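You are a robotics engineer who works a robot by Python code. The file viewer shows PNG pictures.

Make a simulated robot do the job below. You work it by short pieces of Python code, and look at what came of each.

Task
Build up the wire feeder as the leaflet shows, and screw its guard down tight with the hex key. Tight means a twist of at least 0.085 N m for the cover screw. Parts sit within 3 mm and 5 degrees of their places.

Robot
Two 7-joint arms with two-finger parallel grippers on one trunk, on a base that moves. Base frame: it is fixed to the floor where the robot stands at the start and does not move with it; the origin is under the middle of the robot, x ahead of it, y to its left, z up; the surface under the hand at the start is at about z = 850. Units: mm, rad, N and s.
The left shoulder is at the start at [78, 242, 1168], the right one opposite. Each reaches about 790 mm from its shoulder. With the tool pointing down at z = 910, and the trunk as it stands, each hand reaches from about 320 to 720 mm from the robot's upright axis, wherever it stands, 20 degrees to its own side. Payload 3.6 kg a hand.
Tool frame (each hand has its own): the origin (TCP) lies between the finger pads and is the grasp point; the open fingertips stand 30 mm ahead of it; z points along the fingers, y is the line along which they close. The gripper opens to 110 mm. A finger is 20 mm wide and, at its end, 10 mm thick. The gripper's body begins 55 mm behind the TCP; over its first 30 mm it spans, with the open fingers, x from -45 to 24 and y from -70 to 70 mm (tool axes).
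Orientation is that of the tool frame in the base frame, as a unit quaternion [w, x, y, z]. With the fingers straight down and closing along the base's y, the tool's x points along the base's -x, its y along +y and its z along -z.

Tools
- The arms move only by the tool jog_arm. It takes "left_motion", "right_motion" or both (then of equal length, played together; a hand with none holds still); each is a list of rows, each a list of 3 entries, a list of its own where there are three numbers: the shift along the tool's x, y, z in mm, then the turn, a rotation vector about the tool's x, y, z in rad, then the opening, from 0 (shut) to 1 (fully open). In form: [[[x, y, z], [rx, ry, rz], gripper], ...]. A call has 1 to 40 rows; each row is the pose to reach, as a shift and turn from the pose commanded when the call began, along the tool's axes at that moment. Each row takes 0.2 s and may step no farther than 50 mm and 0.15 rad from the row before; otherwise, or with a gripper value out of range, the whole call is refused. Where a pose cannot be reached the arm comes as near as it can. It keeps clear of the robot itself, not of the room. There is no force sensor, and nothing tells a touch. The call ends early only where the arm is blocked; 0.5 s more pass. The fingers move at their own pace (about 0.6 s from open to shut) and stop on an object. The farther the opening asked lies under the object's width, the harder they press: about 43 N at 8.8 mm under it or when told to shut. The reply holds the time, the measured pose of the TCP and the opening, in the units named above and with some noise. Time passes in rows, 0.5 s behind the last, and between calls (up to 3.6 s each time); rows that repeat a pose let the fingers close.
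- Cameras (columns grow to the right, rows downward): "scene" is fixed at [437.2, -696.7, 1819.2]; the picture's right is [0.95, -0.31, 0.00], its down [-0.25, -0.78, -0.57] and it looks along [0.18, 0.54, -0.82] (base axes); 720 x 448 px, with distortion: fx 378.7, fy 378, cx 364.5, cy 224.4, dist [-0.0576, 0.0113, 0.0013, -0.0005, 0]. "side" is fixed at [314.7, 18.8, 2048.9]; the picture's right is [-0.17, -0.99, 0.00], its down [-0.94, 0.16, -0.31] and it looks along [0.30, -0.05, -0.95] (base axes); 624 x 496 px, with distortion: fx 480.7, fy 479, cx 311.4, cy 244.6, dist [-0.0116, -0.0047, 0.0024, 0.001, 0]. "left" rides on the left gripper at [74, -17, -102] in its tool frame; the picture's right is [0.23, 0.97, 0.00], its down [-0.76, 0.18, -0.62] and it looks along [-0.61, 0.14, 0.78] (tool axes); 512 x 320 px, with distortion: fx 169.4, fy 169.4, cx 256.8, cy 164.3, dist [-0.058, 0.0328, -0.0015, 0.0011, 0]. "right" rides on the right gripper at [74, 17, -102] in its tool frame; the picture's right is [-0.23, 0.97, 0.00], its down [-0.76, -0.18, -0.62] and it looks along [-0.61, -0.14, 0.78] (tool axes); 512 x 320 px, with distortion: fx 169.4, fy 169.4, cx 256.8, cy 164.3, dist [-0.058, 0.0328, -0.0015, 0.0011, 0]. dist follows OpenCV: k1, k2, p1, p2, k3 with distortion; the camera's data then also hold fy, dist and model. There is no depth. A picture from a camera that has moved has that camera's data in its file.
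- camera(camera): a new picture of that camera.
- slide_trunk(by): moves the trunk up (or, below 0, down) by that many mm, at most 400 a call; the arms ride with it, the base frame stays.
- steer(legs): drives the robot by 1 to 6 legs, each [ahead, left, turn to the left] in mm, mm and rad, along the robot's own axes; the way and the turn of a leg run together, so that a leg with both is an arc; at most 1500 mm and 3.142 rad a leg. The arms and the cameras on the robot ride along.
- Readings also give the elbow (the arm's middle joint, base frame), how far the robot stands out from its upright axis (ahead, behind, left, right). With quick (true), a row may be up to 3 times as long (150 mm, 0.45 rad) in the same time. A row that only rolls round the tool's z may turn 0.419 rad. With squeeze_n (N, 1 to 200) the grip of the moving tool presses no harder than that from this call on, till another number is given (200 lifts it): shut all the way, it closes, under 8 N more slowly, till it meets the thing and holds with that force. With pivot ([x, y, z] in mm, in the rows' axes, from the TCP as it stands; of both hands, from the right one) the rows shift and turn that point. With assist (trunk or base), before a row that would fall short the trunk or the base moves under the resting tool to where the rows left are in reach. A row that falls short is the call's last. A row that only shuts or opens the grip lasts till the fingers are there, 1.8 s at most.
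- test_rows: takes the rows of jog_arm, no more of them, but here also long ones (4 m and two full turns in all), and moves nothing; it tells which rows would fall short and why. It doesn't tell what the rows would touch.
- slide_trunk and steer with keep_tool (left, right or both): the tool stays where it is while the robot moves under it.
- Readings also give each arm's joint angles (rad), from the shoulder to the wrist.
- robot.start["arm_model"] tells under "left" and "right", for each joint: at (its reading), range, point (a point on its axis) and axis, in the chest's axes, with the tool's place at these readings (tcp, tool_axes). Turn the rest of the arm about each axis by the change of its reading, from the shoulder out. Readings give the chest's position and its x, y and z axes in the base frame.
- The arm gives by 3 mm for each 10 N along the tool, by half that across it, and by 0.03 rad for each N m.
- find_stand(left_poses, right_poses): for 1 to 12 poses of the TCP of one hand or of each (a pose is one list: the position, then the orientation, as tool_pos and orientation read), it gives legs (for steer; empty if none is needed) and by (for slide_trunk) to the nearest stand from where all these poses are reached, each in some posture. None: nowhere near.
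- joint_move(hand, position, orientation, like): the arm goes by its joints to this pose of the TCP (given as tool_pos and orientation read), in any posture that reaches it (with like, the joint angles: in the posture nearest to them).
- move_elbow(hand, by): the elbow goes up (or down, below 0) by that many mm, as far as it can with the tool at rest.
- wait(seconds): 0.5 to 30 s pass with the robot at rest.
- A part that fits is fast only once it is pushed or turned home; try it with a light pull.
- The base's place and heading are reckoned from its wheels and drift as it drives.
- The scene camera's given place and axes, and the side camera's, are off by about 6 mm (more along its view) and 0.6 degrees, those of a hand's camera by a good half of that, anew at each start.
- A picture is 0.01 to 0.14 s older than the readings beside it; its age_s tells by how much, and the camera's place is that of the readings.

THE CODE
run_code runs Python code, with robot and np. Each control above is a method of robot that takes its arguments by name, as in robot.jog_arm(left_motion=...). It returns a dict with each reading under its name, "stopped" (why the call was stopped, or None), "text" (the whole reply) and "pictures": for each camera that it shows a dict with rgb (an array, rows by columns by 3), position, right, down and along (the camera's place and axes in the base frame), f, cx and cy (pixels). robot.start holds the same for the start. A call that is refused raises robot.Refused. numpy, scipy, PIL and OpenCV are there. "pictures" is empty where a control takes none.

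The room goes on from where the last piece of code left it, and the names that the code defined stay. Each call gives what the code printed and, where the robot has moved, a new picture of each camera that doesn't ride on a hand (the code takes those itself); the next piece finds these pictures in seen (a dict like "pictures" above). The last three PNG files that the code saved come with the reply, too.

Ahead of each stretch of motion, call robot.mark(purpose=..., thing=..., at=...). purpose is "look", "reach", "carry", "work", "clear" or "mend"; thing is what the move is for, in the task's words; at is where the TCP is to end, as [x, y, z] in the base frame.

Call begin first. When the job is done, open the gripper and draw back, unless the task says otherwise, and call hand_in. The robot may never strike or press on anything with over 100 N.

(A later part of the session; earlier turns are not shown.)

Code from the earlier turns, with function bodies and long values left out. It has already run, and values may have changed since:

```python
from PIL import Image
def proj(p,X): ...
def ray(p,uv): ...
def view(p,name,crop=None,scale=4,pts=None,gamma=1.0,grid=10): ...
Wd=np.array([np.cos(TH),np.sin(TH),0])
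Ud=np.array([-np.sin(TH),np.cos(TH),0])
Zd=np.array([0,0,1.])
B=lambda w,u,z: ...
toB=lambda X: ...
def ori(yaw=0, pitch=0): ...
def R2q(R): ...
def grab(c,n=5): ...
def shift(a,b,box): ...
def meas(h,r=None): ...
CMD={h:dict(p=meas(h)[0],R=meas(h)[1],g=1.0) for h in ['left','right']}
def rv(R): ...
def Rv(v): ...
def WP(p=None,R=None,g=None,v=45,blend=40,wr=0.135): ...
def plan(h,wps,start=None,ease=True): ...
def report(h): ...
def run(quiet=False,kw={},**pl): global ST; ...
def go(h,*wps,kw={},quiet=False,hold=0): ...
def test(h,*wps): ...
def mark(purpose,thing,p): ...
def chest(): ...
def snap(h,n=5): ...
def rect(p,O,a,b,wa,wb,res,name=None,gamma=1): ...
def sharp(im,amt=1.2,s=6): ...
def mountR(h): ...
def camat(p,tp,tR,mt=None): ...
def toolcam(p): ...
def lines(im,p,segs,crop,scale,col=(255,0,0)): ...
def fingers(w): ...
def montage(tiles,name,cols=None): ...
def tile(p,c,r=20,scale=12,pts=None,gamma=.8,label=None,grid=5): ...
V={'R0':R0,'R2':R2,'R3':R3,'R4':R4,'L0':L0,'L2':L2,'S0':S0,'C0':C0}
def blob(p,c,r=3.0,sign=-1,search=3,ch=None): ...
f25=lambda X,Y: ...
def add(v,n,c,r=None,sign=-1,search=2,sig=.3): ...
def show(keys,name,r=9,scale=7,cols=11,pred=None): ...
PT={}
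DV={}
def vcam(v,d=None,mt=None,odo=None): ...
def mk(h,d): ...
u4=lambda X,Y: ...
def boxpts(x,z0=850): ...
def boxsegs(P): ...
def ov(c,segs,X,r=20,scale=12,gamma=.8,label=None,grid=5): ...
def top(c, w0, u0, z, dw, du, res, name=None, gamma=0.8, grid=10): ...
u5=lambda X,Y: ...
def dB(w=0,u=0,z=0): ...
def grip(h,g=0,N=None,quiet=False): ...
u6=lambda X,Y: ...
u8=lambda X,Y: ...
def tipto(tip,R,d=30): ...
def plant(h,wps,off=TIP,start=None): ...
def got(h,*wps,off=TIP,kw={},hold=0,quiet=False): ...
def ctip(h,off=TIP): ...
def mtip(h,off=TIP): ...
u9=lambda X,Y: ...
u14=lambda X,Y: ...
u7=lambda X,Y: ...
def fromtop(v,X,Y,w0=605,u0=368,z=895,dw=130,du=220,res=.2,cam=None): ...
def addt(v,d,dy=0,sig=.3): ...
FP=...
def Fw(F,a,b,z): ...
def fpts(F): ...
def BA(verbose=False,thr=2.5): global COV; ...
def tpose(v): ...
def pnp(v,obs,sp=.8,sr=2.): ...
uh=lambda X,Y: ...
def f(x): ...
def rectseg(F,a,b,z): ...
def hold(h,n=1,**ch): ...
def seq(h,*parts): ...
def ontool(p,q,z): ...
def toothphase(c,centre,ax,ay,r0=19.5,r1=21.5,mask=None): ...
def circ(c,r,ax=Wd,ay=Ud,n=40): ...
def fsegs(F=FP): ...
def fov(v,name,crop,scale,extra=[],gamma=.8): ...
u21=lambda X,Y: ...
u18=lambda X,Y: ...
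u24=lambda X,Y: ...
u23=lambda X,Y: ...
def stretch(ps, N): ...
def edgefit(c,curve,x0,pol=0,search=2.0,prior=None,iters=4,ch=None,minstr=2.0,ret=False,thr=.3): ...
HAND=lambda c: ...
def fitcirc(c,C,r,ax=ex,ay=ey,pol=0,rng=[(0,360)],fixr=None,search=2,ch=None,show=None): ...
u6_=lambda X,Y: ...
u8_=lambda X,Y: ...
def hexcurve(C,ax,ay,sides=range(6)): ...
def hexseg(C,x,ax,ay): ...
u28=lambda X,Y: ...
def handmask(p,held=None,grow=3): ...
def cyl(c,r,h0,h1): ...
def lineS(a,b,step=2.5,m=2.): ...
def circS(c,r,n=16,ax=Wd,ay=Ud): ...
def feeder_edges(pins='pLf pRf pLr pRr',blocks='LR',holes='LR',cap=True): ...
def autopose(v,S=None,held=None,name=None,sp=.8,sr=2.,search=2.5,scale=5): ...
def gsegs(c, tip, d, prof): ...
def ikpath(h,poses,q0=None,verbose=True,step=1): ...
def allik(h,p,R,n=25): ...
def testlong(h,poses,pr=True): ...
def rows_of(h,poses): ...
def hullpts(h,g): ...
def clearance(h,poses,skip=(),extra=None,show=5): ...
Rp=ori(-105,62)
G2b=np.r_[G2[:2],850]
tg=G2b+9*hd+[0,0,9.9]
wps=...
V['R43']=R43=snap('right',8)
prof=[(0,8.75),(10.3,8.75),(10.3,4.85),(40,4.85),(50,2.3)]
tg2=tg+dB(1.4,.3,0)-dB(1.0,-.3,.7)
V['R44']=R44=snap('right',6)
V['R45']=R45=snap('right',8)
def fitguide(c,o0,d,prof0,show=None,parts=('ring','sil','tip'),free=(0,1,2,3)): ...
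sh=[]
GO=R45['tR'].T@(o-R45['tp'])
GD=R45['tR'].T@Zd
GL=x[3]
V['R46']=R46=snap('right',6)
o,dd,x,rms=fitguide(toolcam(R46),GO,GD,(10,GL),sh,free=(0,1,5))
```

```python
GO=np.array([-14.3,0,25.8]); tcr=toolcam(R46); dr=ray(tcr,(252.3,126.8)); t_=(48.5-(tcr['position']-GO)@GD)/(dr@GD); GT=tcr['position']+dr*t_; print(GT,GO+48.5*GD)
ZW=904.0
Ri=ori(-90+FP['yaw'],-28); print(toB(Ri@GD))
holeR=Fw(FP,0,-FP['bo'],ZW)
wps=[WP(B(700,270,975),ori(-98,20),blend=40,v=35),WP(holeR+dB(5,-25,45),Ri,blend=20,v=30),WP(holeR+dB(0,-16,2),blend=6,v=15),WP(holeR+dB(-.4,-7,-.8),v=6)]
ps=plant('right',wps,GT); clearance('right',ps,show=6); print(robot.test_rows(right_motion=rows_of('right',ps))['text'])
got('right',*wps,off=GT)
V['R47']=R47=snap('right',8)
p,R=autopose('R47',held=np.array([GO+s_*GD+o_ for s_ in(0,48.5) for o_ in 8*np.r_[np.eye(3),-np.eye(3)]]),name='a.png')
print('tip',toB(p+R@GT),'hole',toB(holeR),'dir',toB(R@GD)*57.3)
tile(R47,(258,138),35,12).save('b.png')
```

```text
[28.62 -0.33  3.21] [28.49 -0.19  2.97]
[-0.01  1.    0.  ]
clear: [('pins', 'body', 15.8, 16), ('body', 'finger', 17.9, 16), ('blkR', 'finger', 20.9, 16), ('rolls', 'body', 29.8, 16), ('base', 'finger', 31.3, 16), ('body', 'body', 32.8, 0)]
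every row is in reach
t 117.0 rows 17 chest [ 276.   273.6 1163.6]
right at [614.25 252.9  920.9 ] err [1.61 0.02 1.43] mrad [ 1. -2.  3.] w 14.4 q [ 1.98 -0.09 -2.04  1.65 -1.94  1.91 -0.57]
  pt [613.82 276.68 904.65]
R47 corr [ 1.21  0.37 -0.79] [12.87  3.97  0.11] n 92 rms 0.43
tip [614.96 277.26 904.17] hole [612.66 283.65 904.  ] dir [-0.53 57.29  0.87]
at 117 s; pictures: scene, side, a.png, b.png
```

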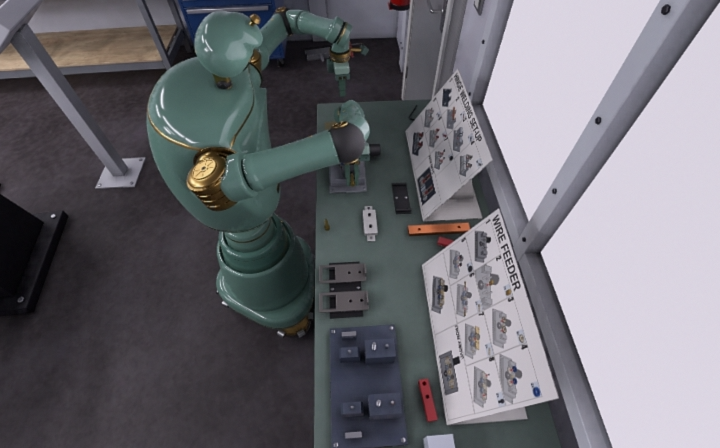

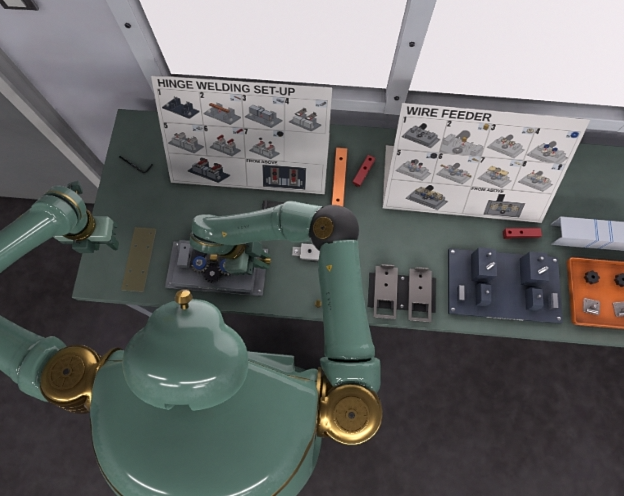

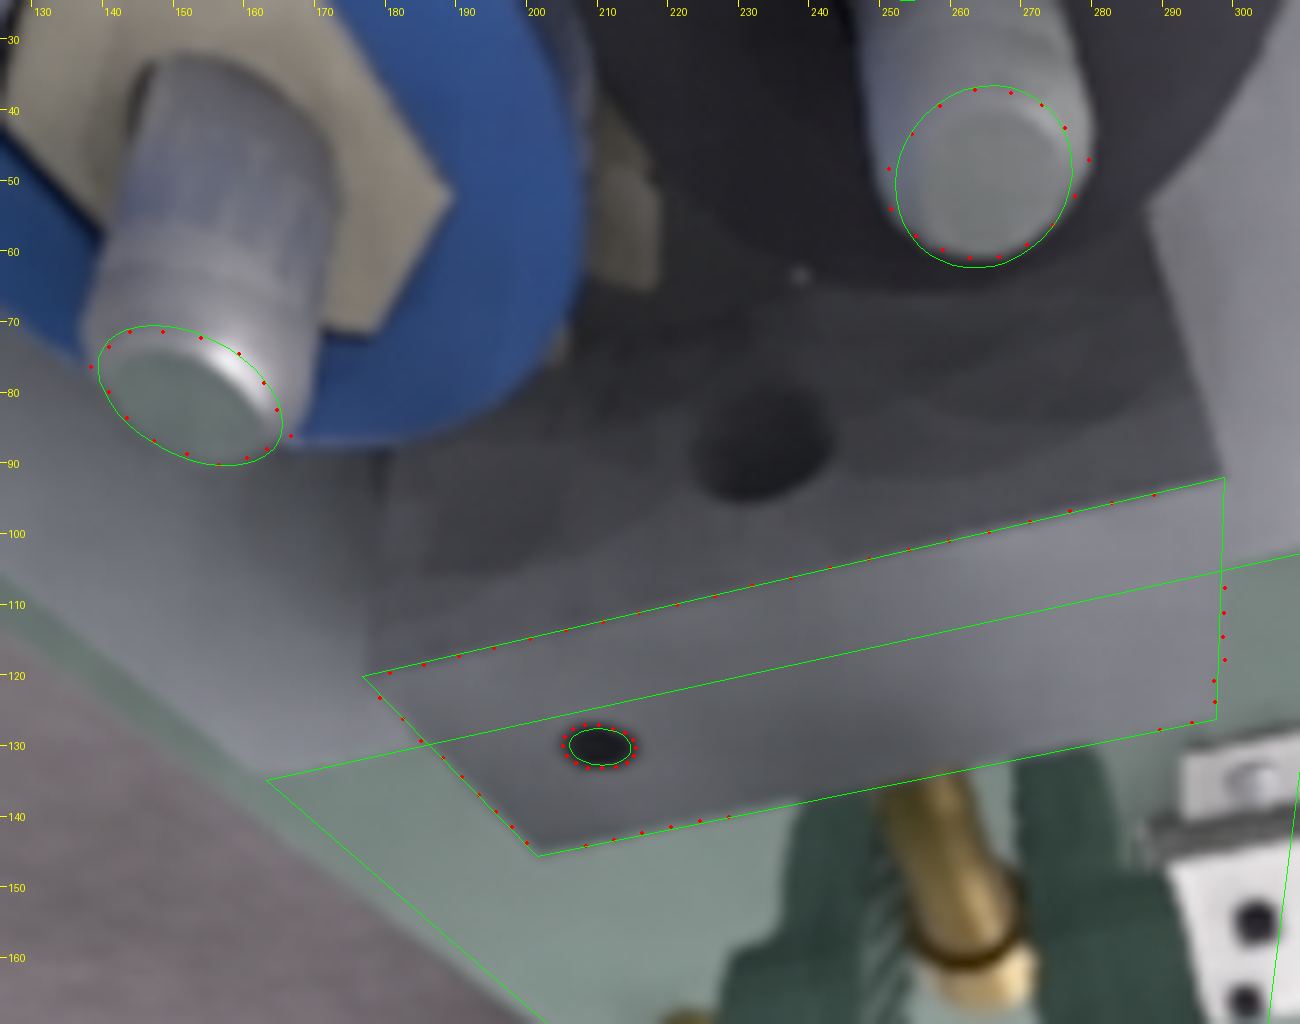

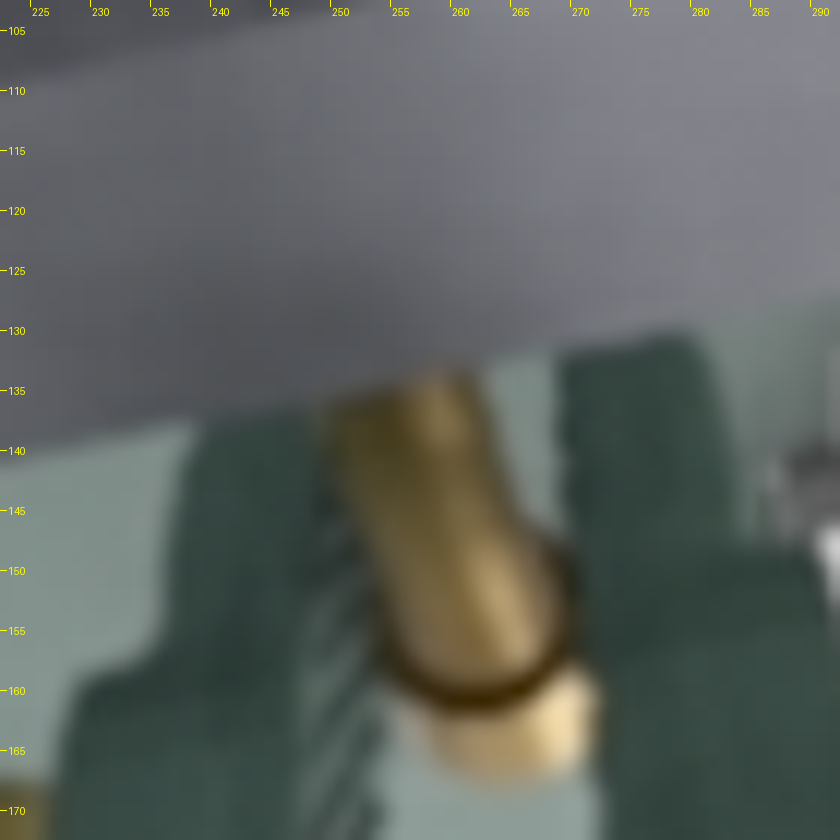

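```python
heldG=np.array([GO+s_*GD+o_ for s_ in(0,48.5) for o_ in 8*np.r_[np.eye(3),-np.eye(3)]])
DV['R47']=np.zeros(6)
S_=feeder_edges(pins='',blocks='R',holes='R',cap=False)+[circS(PT['pRf'],2.8),circS(PT['pRr'],2.8)]
p,R=autopose('R47',S_,held=heldG,name='a.png')
print('tip',toB(p+R@GT),'hole',toB(holeR),'dir',toB(R@GD)*57.3)
sh=[]; hc=fitcirc(vcam('R47'),PT['wRi'],5,Wd,Zd,pol=1,show=sh); print(toB(hc[0]),hc[1:]); montage(sh,'b.png')
```

```text
R47 corr [ 1.06  0.21 -0.37] [-0.82  1.56 -0.96] n 91 rms 0.27
tip [614.88 276.88 904.26] hole [612.66 283.65 904.  ] dir [-0.47 57.3   0.09]
[612.75 307.84 903.17] (np.float64(5.100653217182362), np.float64(0.17627141340387165))
at 117 s; pictures: a.png, b.png
```

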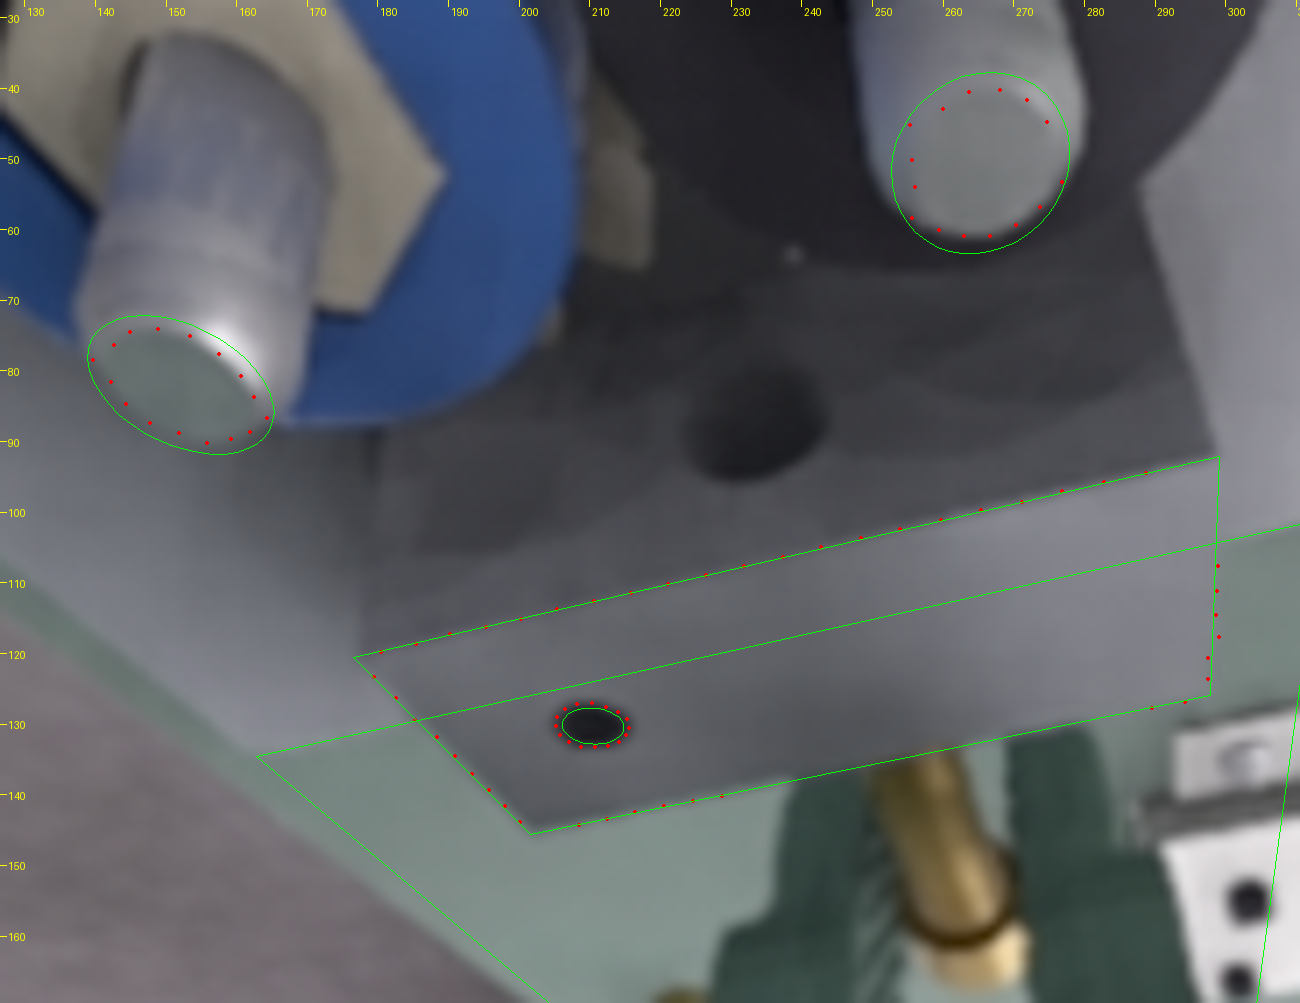

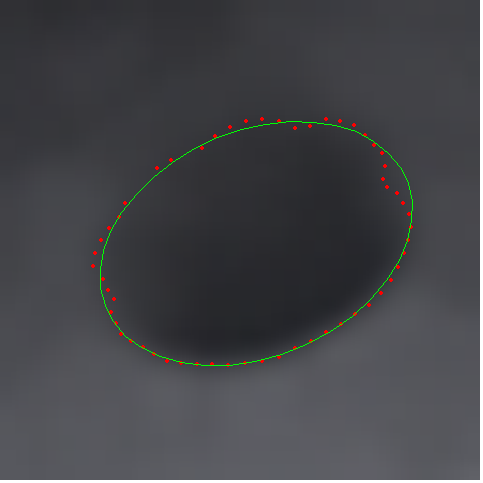

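```python
import inspect
V['R48']=snap('right',6)
p=V['R48']; print(toB(p['tp']),toB(V['R47']['tp']),DV.get('R47'),toB(CMD['right']['p']))
tp,tR=autopose('R48',held=heldG,name='a.png')
view(p,'b.png',None,2.5,gamma=.8,grid=20)
view(grab('side',3),'c.png',None,2,grid=20)
print(toB(tp+tR@GT),toB(holeR),toB(tR@GD))
```

```text
[614.25 252.9  920.9 ] [614.25 252.9  920.9 ] [ 1.07 -0.06 -0.37 -0.41  1.72 -0.96] [612.64 252.89 919.47]
R48 corr [ 1.18  0.32 -0.83] [13.08  3.96 -0.09] n 93 rms 0.40
[614.94 277.21 904.14] [612.66 283.65 904.  ] [-0.01  1.    0.02]
at 117 s; pictures: a.png, b.png, c.png
```

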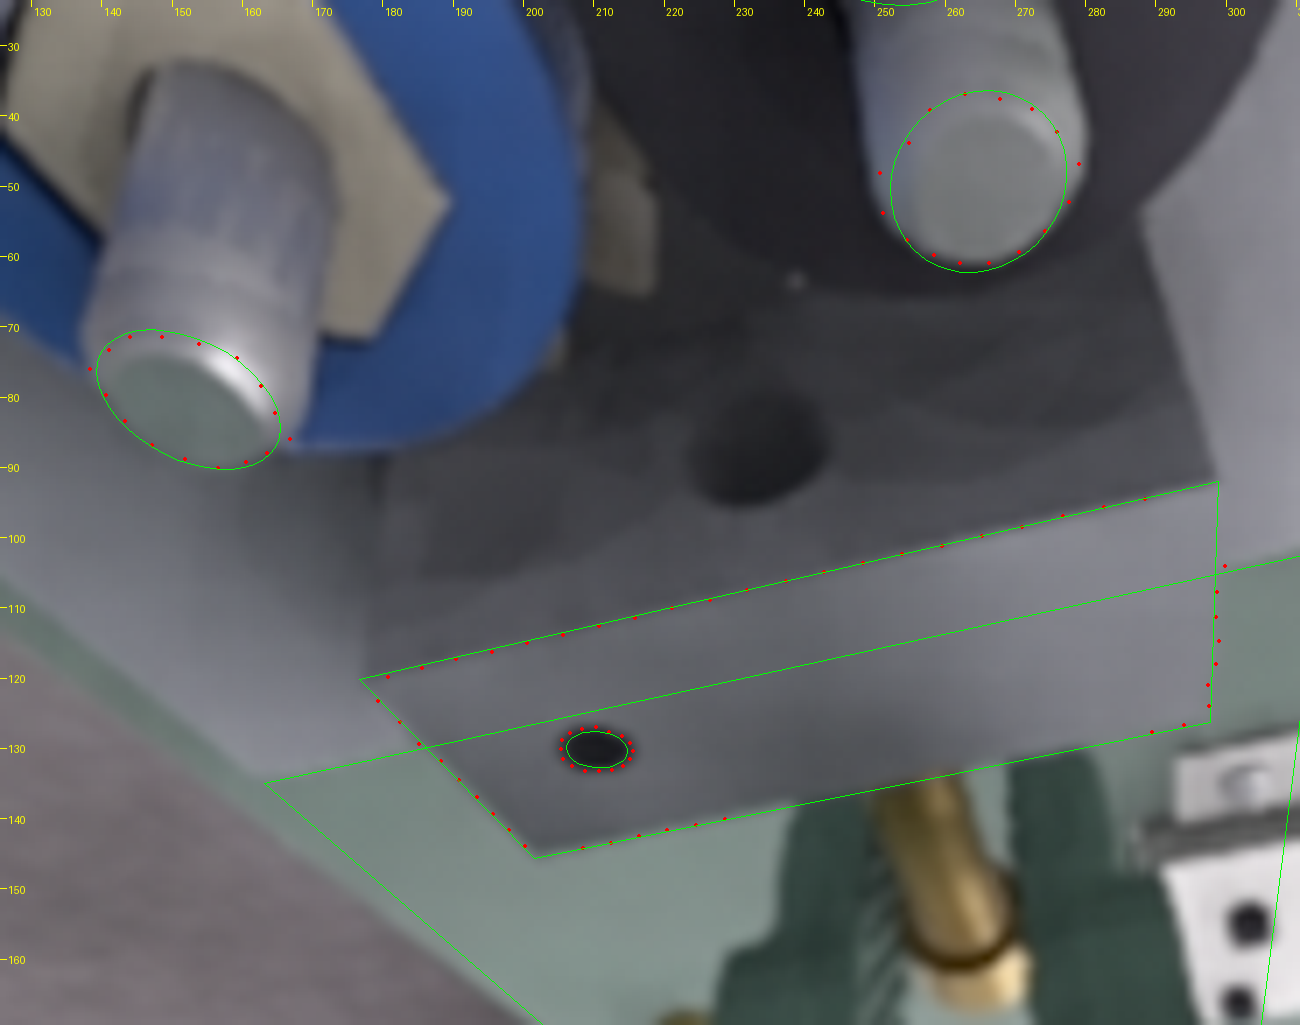

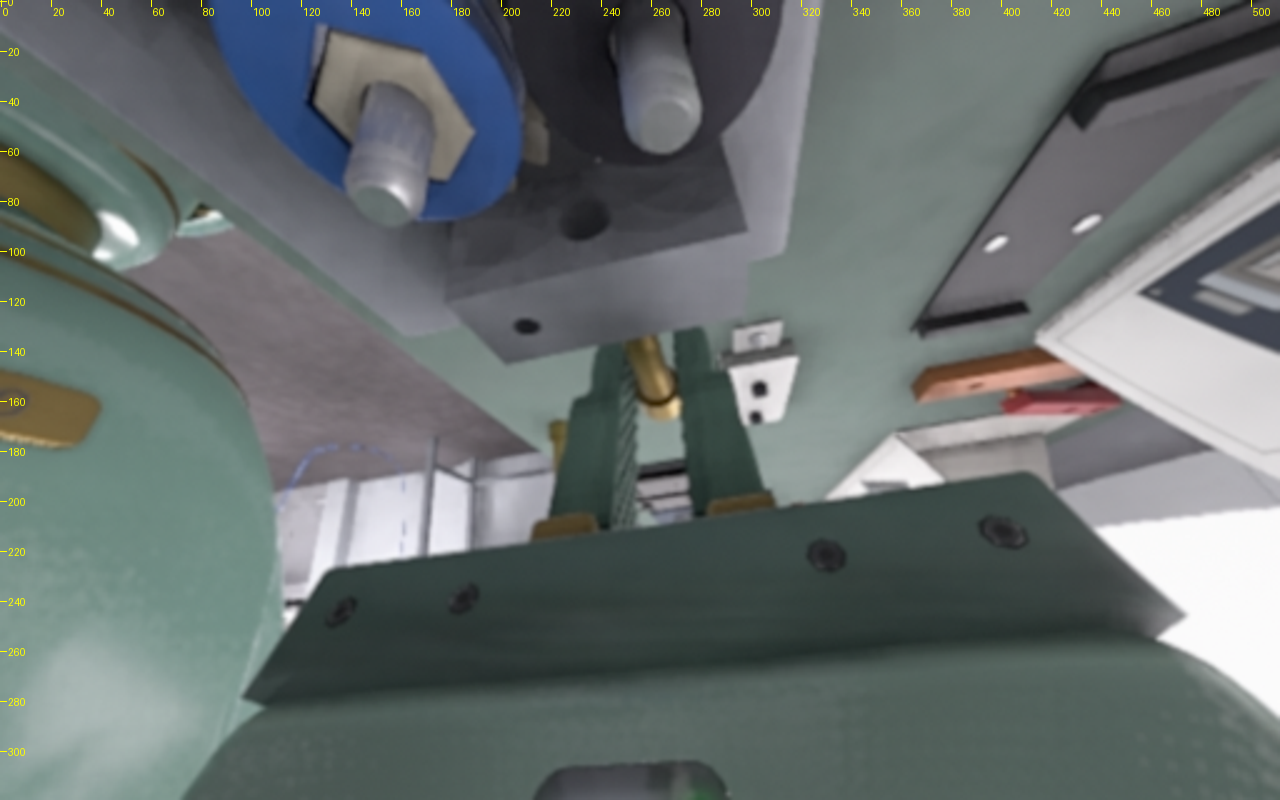

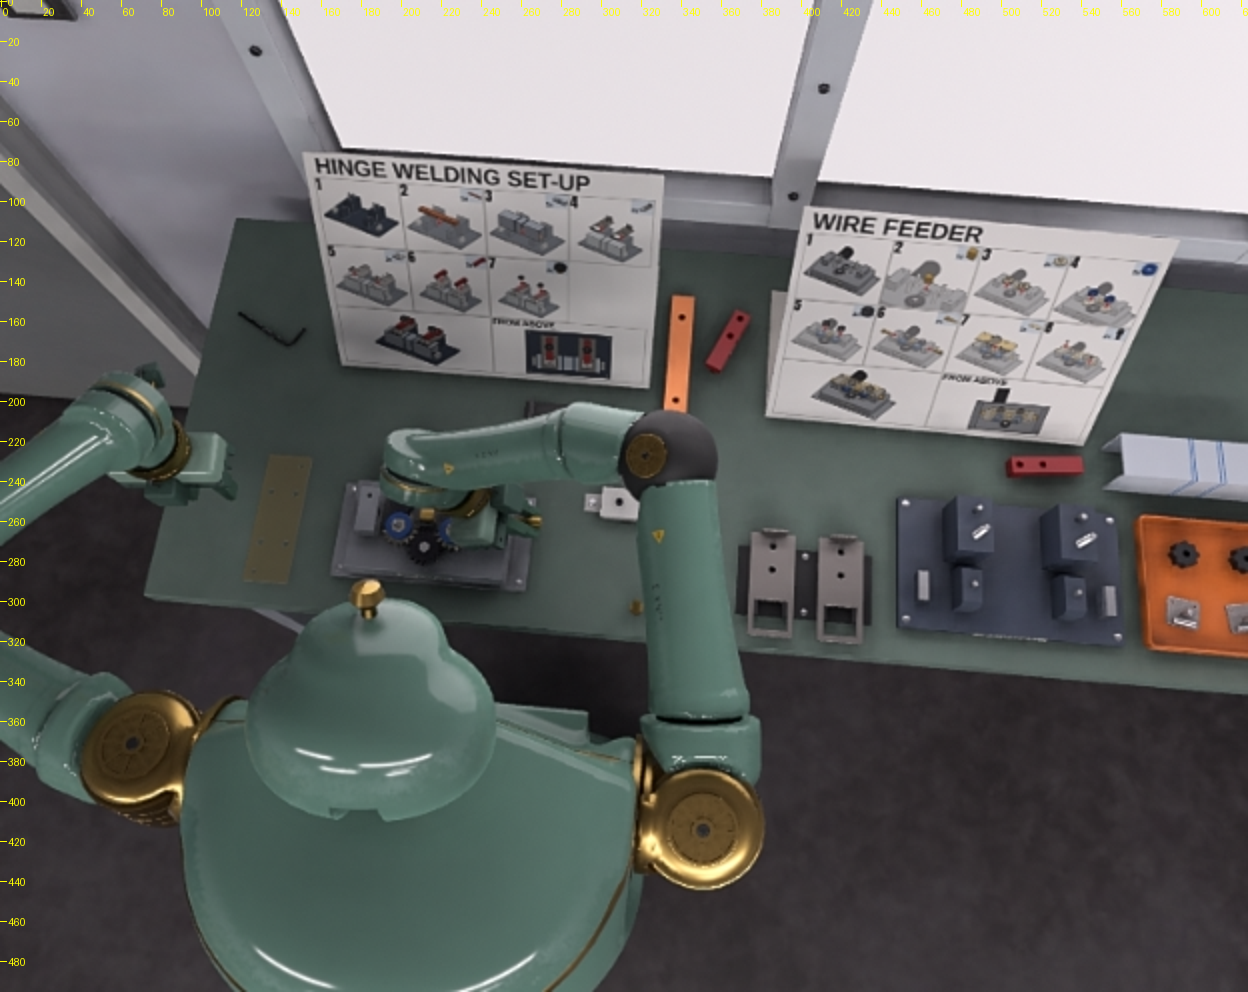

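```python
c=CMD['right']; p0=c['p'].copy()
p1=p0+dB(-2.2,4.0,-0.6); p2=p0+dB(-2.2,17.6,-0.6)
ps=plan('right',[WP(p1,v=3,blend=1),WP(p2,v=4)])
clearance('right',ps)
mark('carry','wire guide',p2)
run(right=ps)
V['R49']=snap('right',6)
S=feeder_edges(pins='')+[circS(PT[n],2.8) for n in 'pLf pRf pLr pRr'.split()]
tp,tR=autopose('R49',S,held=heldG,name='a.png')
print(toB(tp+tR@GT),toB(holeR),toB(tR@GD))
view(V['R49'],'b.png',(190,90,330,220),8,gamma=.8,grid=10)
view(grab('scene',4),'c.png',None,2,grid=20)
```

```text
clear: [('blkR', 'finger', 3.3, 5), ('body', 'finger', 3.7, 5), ('pins', 'body', 15.2, 2), ('rolls', 'body', 29.2, 2), ('base', 'finger', 30.7, 2)]
t 118.6 rows 6 chest [ 276.61  273.24 1163.6 ]
right at [611.51 271.1  919.1 ] err [1.07 0.61 0.23] mrad [ 1. -6. -0.] w 14.4 q [ 1.97 -0.14 -2.03  1.59 -1.93  1.92 -0.57]
R49 corr [ 0.67 -1.19 -0.35] [-3.02  8.93 -0.11] n 73 rms 0.29
[611.76 293.64 902.43] [612.66 283.65 904.  ] [-0.01  1.   -0.  ]
at 119 s; pictures: scene, side, a.png, b.png, c.png
```

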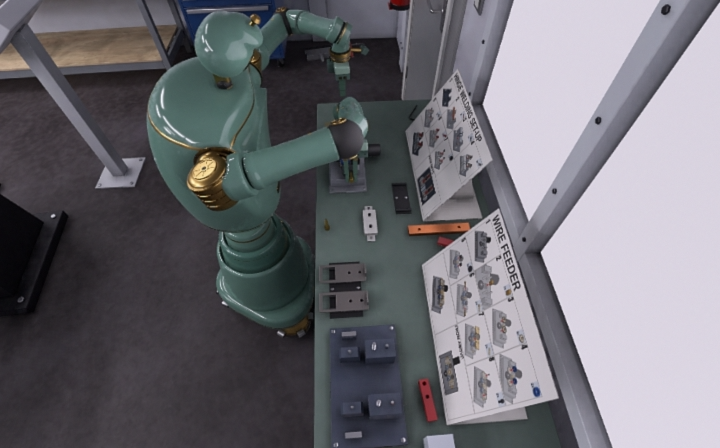

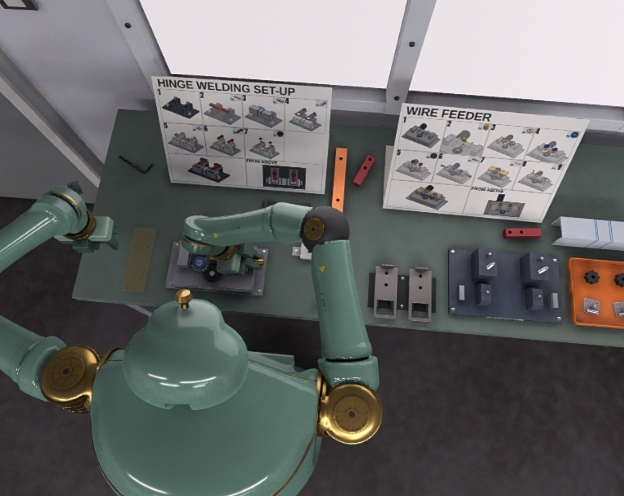

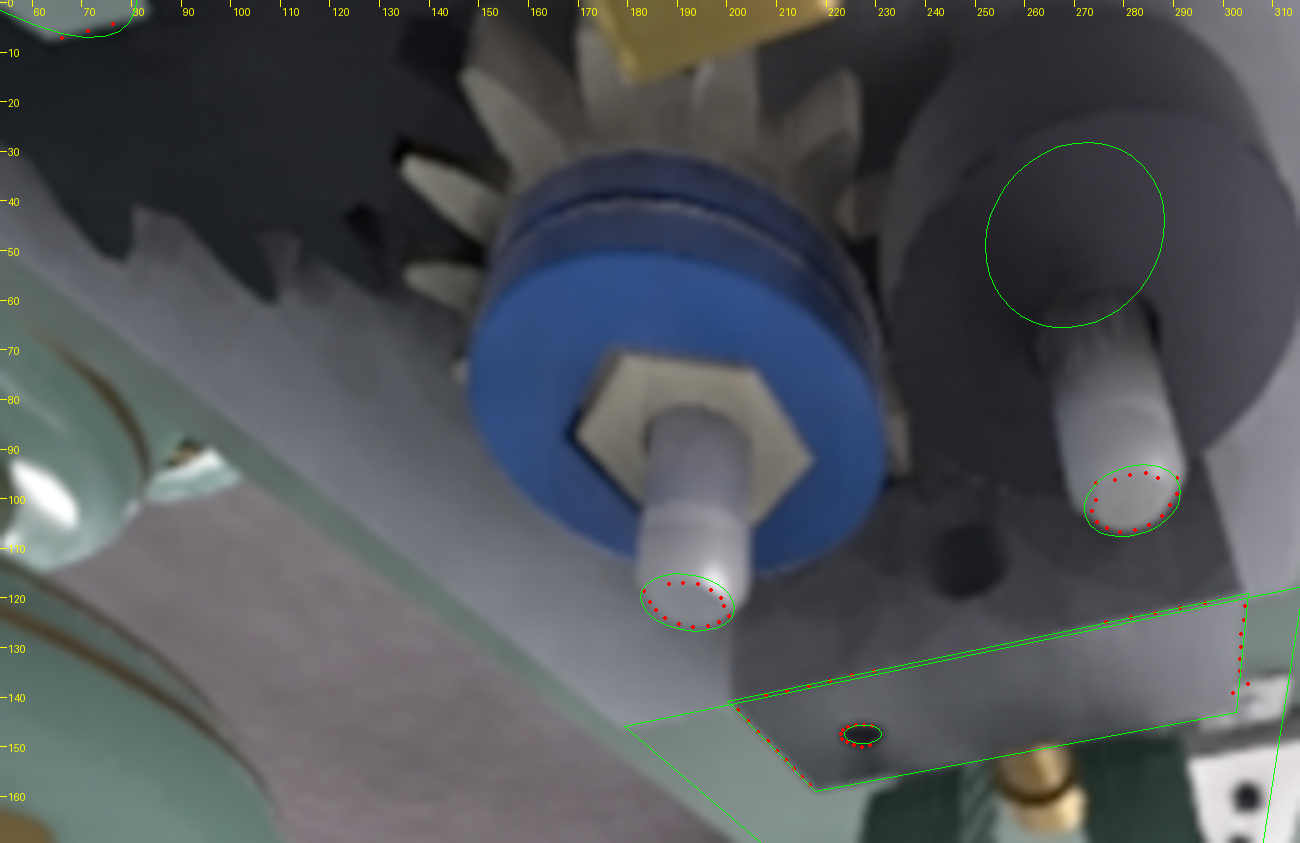

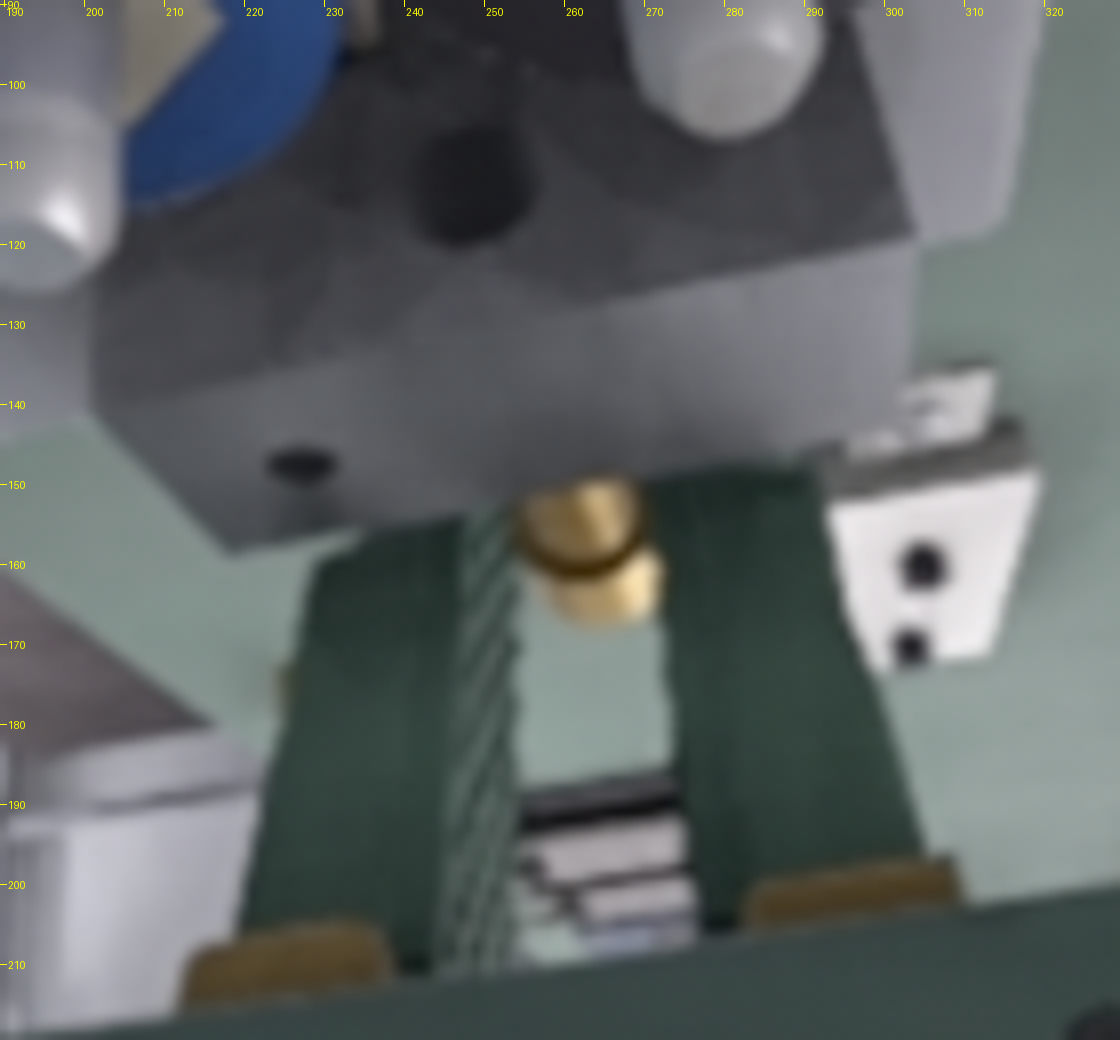

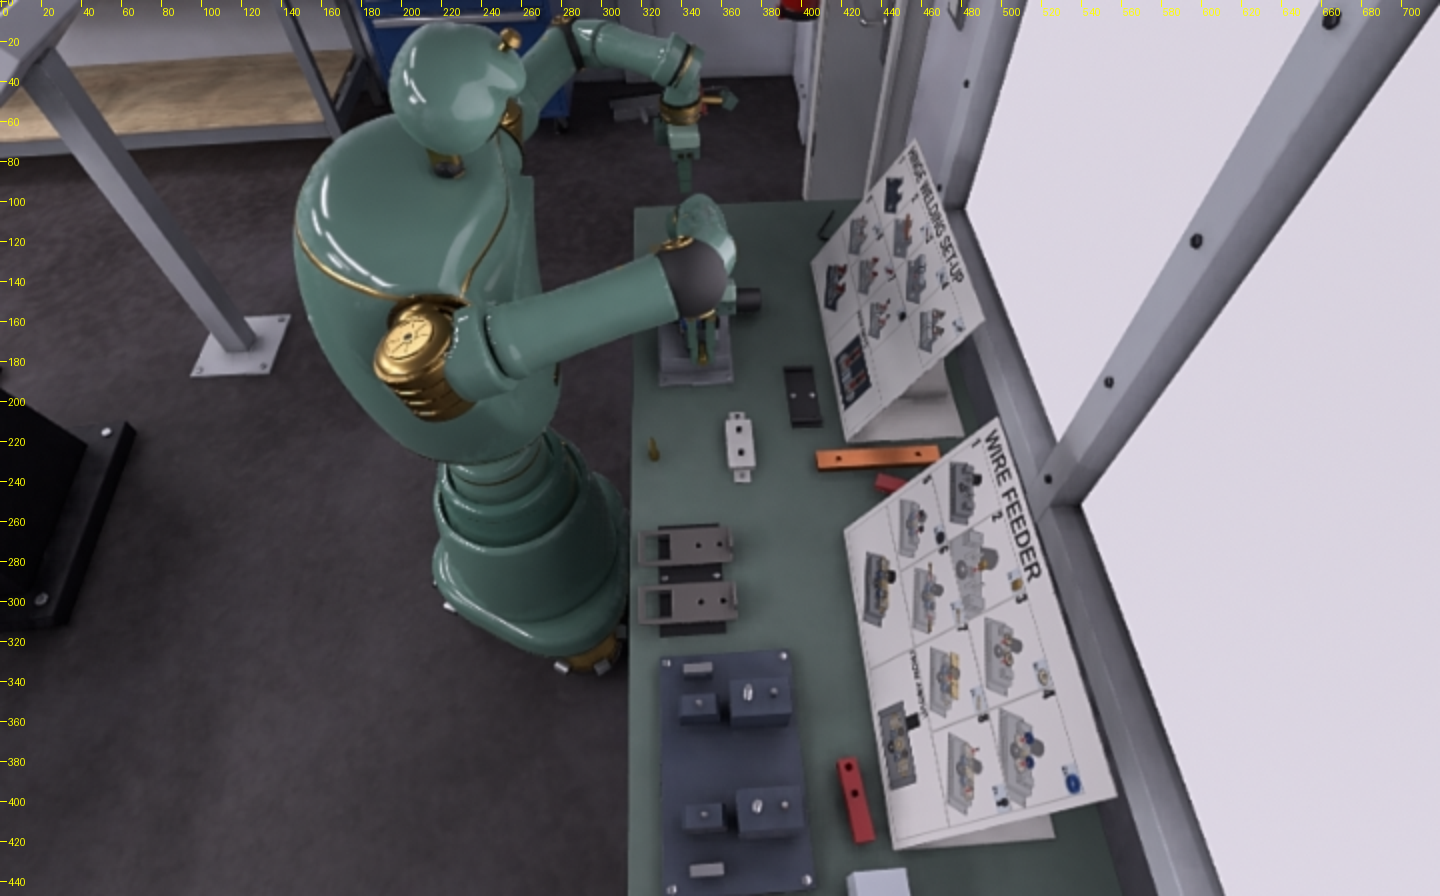

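```python
PV=np.array([-8,0,22.5])
P0=ctip('right',PV); print(toB(P0),toB(tp+tR@PV))
wps=[WP(P0+dB(0.4,1.6,0.4),ori(-89.9,-18),v=4,blend=1,wr=.09),WP(P0+dB(0.5,11.0,0.7),ori(-89.9,0),v=4,wr=.09)]
ps=plant('right',wps,PV)
clearance('right',ps)
print([round(float(toB(q['p']+q['R']@PV)[1]),1) for q in ps])
mark('carry','wire guide',ps[-1]['p'])
run(right=ps)
V['R50']=snap('right',6)
SF=feeder_edges(pins='')+[circS(PT[n],2.8) for n in 'pLf pRf pLr pRr'.split()]
tp,tR=autopose('R50',SF,held=heldG,name='a.png')
print(toB(tp+tR@PV),toB(holeR))
view(V['R50'],'b.png',(190,90,330,220),8,gamma=.8,grid=10)
```

```text
[610.47 252.86 902.76] [612.15 252.25 902.67]
clear: [('body', 'finger', 0.4, 2), ('blkR', 'finger', 1.6, 6), ('pins', 'body', 21.3, 0), ('rolls', 'finger', 30.1, 6), ('base', 'finger', 31.3, 0)]
[253.2, 254.0, 255.3, 257.8, 260.2, 262.6, 263.9]
t 120.4 rows 7 chest [ 276.32  273.16 1163.6 ]
right at [611.25 272.89 925.7 ] err [ 0.29  1.03 -0.26] mrad [-1. -2.  0.] w 14.4 q [ 1.85  0.21 -1.82  1.88 -2.01  1.58 -0.39]
R50 corr [ 1.21 -0.24 -0.18] [-4.98 -0.23  1.73] n 95 rms 0.30
[612.53 264.51 903.07] [612.66 283.65 904.  ]
at 120 s; pictures: scene, side, a.png, b.png
```

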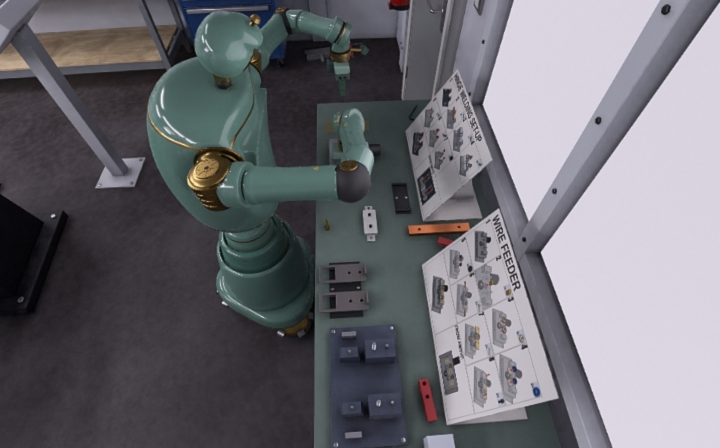

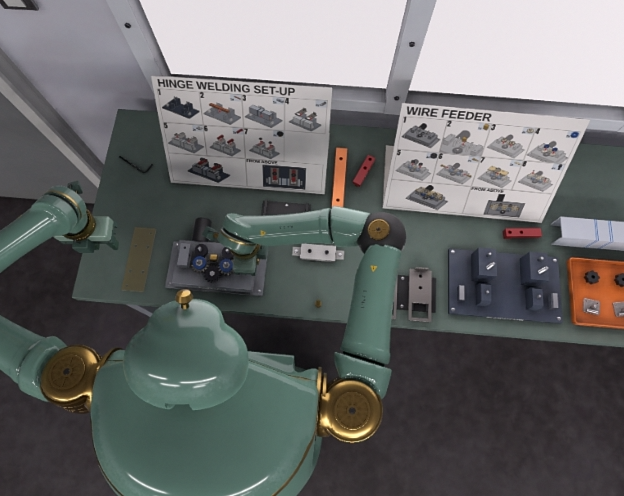

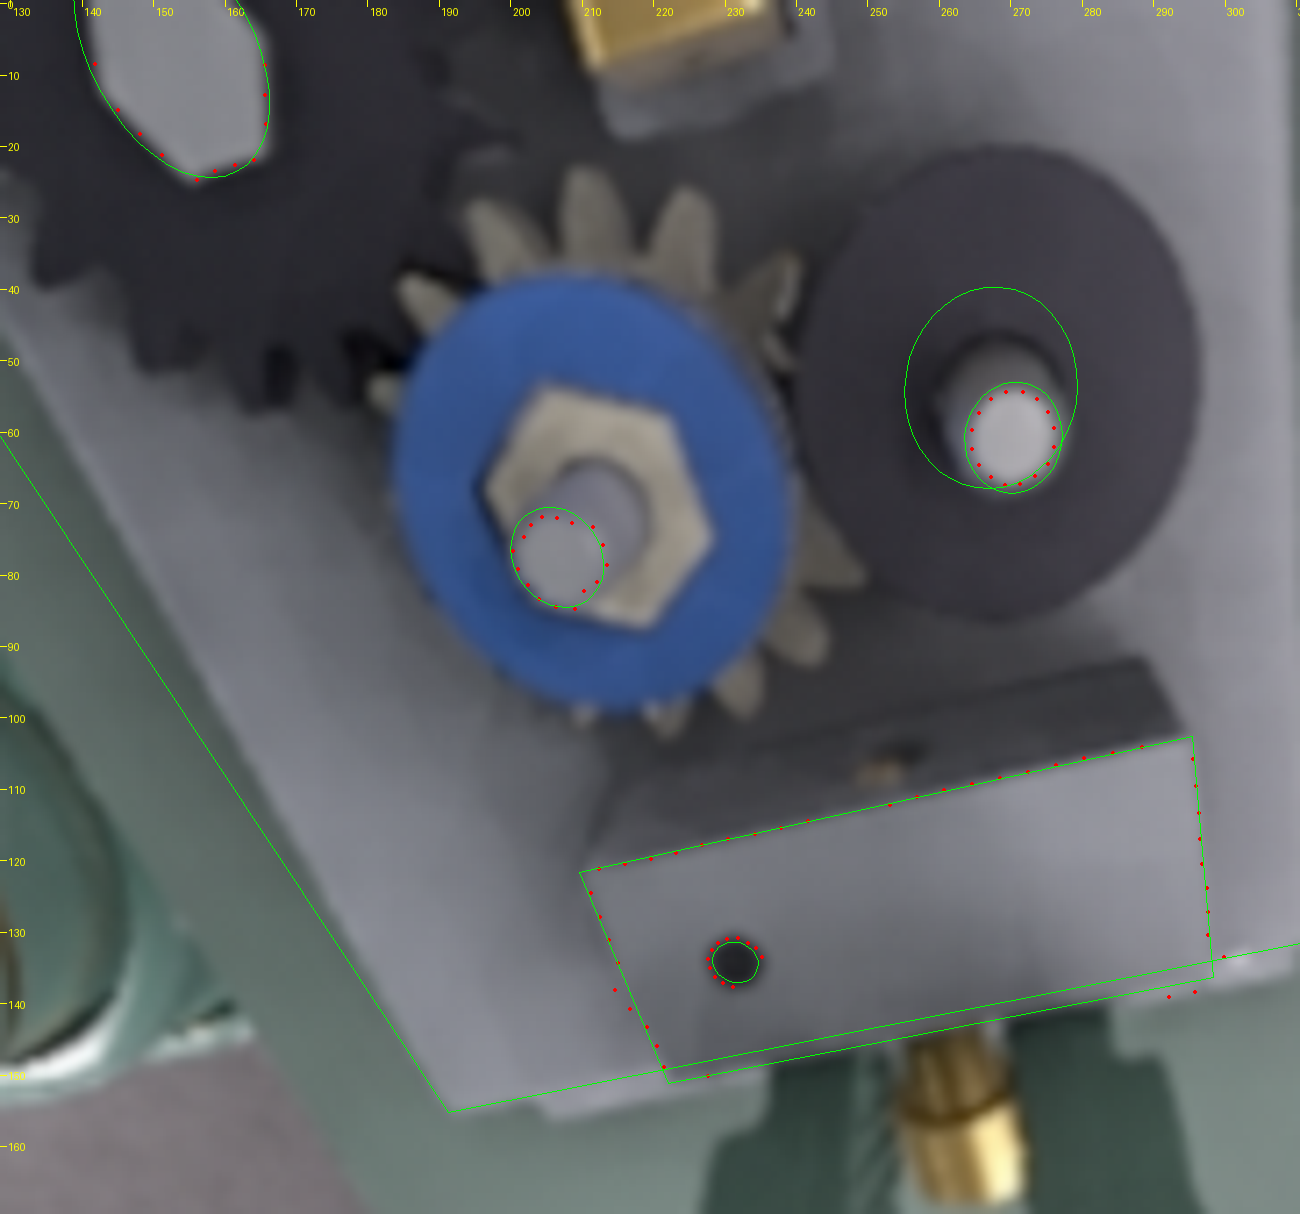

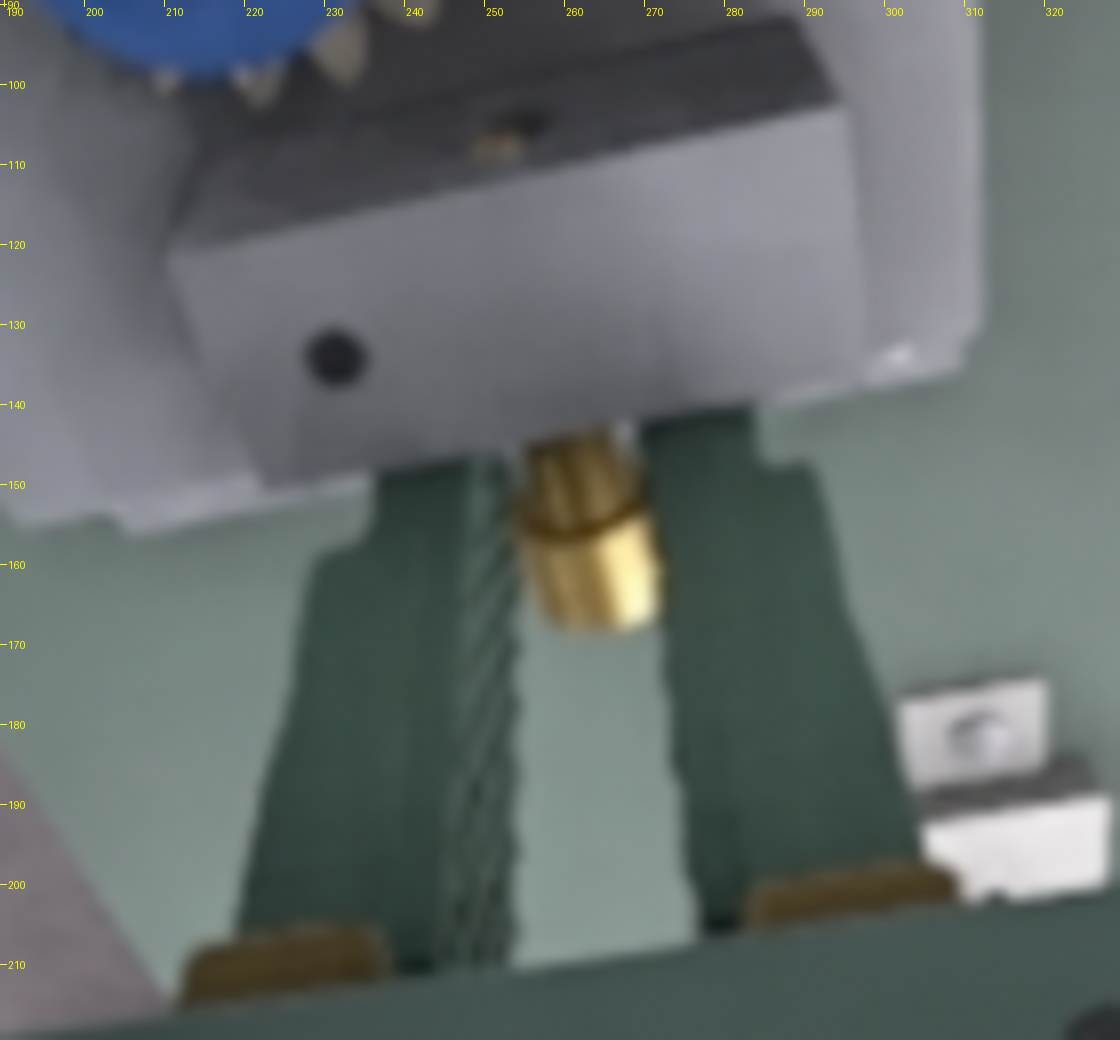

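```python
c=vcam('R50'); sh=[]
o0=B(612.6,257.4,903.7)
o,dd,x,rms=fitguide(c,o0,Ud,(10,48.5),sh,parts=('ring',),free=(0,2))
print(toB(o),x,rms)
prof=[(0,8),(10,8),(10,4.8),(38.5,4.8),(48.5,2.4)]
ims=[ov(c,gsegs(c,B(612.6,257.4+48.5+k,903.7),Ud,prof),B(612.6,275,903.7),32,7,label=str(k)) for k in(-1.5,0,1.5)]
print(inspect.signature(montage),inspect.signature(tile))
W=sum(i.width for i in ims); M=Image.new('RGB',(W,ims[0].height)); x_=0
for i in ims: M.paste(i,(x_,0)); x_+=i.width
M.save('a.png')
```

```text
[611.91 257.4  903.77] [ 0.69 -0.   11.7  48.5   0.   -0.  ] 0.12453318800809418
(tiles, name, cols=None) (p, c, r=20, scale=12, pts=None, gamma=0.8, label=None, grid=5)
at 120 s; pictures: a.png
```

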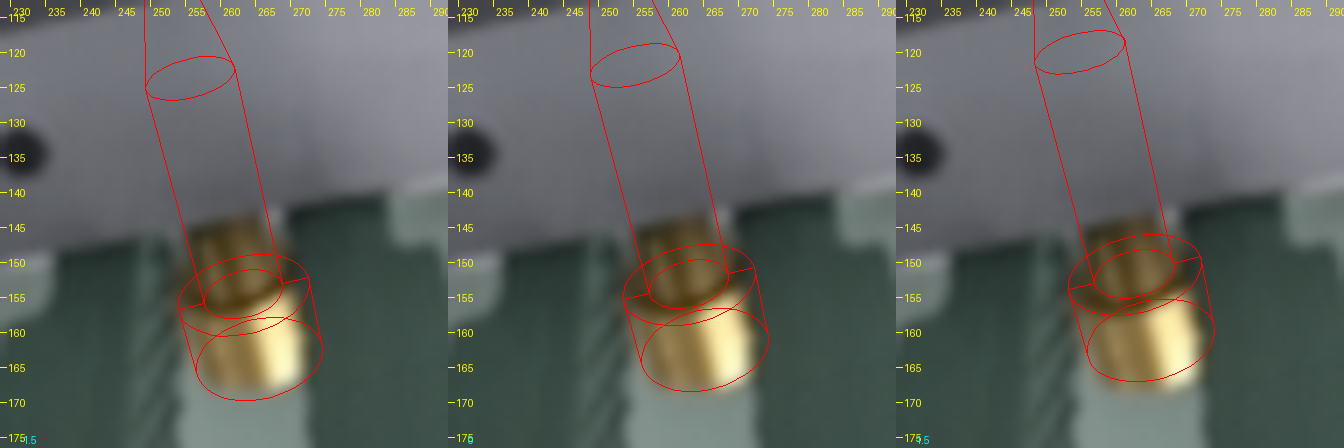

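```python
p0=CMD['right']['p'].copy()
pb=p0+dB(-0.2,-15.0,-1.5); pe=pb+dB(0,16.5,0)
mark('reach','wire guide',pb)
run(right=seq('right',('g',0.21,2),[WP(pb,v=9)],('g',0,3)))
mark('work','wire guide',pe)
go('right',WP(pe,v=4))
V['R51']=snap('right',6)
tp,tR=autopose('R51',SF,held=heldG,name='a.png')
print(toB(tp),toB(CMD['right']['p']))
view(V['R51'],'b.png',(190,70,330,200),8,gamma=.8,grid=10)
```

```text
t 122.9 rows 8 chest [ 276.05  273.4  1163.6 ]
right at [612.44 257.5  926.  ] err [1.68 0.64 1.54] mrad [-1. -2. -3.] w 14.4 q [ 1.85  0.26 -1.83  1.92 -2.01  1.57 -0.39]
t 124.4 rows 6 chest [ 275.87  272.12 1162.8 ]
right at [612.44 273.51 927.7 ] err [1.67 0.14 3.24] mrad [-10.  -3.  -3.] w 14.4 q [ 1.85  0.2  -1.82  1.87 -2.    1.59 -0.39]
R51 corr [ 0.33 -0.73 -1.11] [-0.97  1.07  3.14] n 94 rms 0.32
[612.76 272.77 926.59] [610.76 273.36 924.46]
at 124 s; pictures: scene, side, a.png, b.png
```

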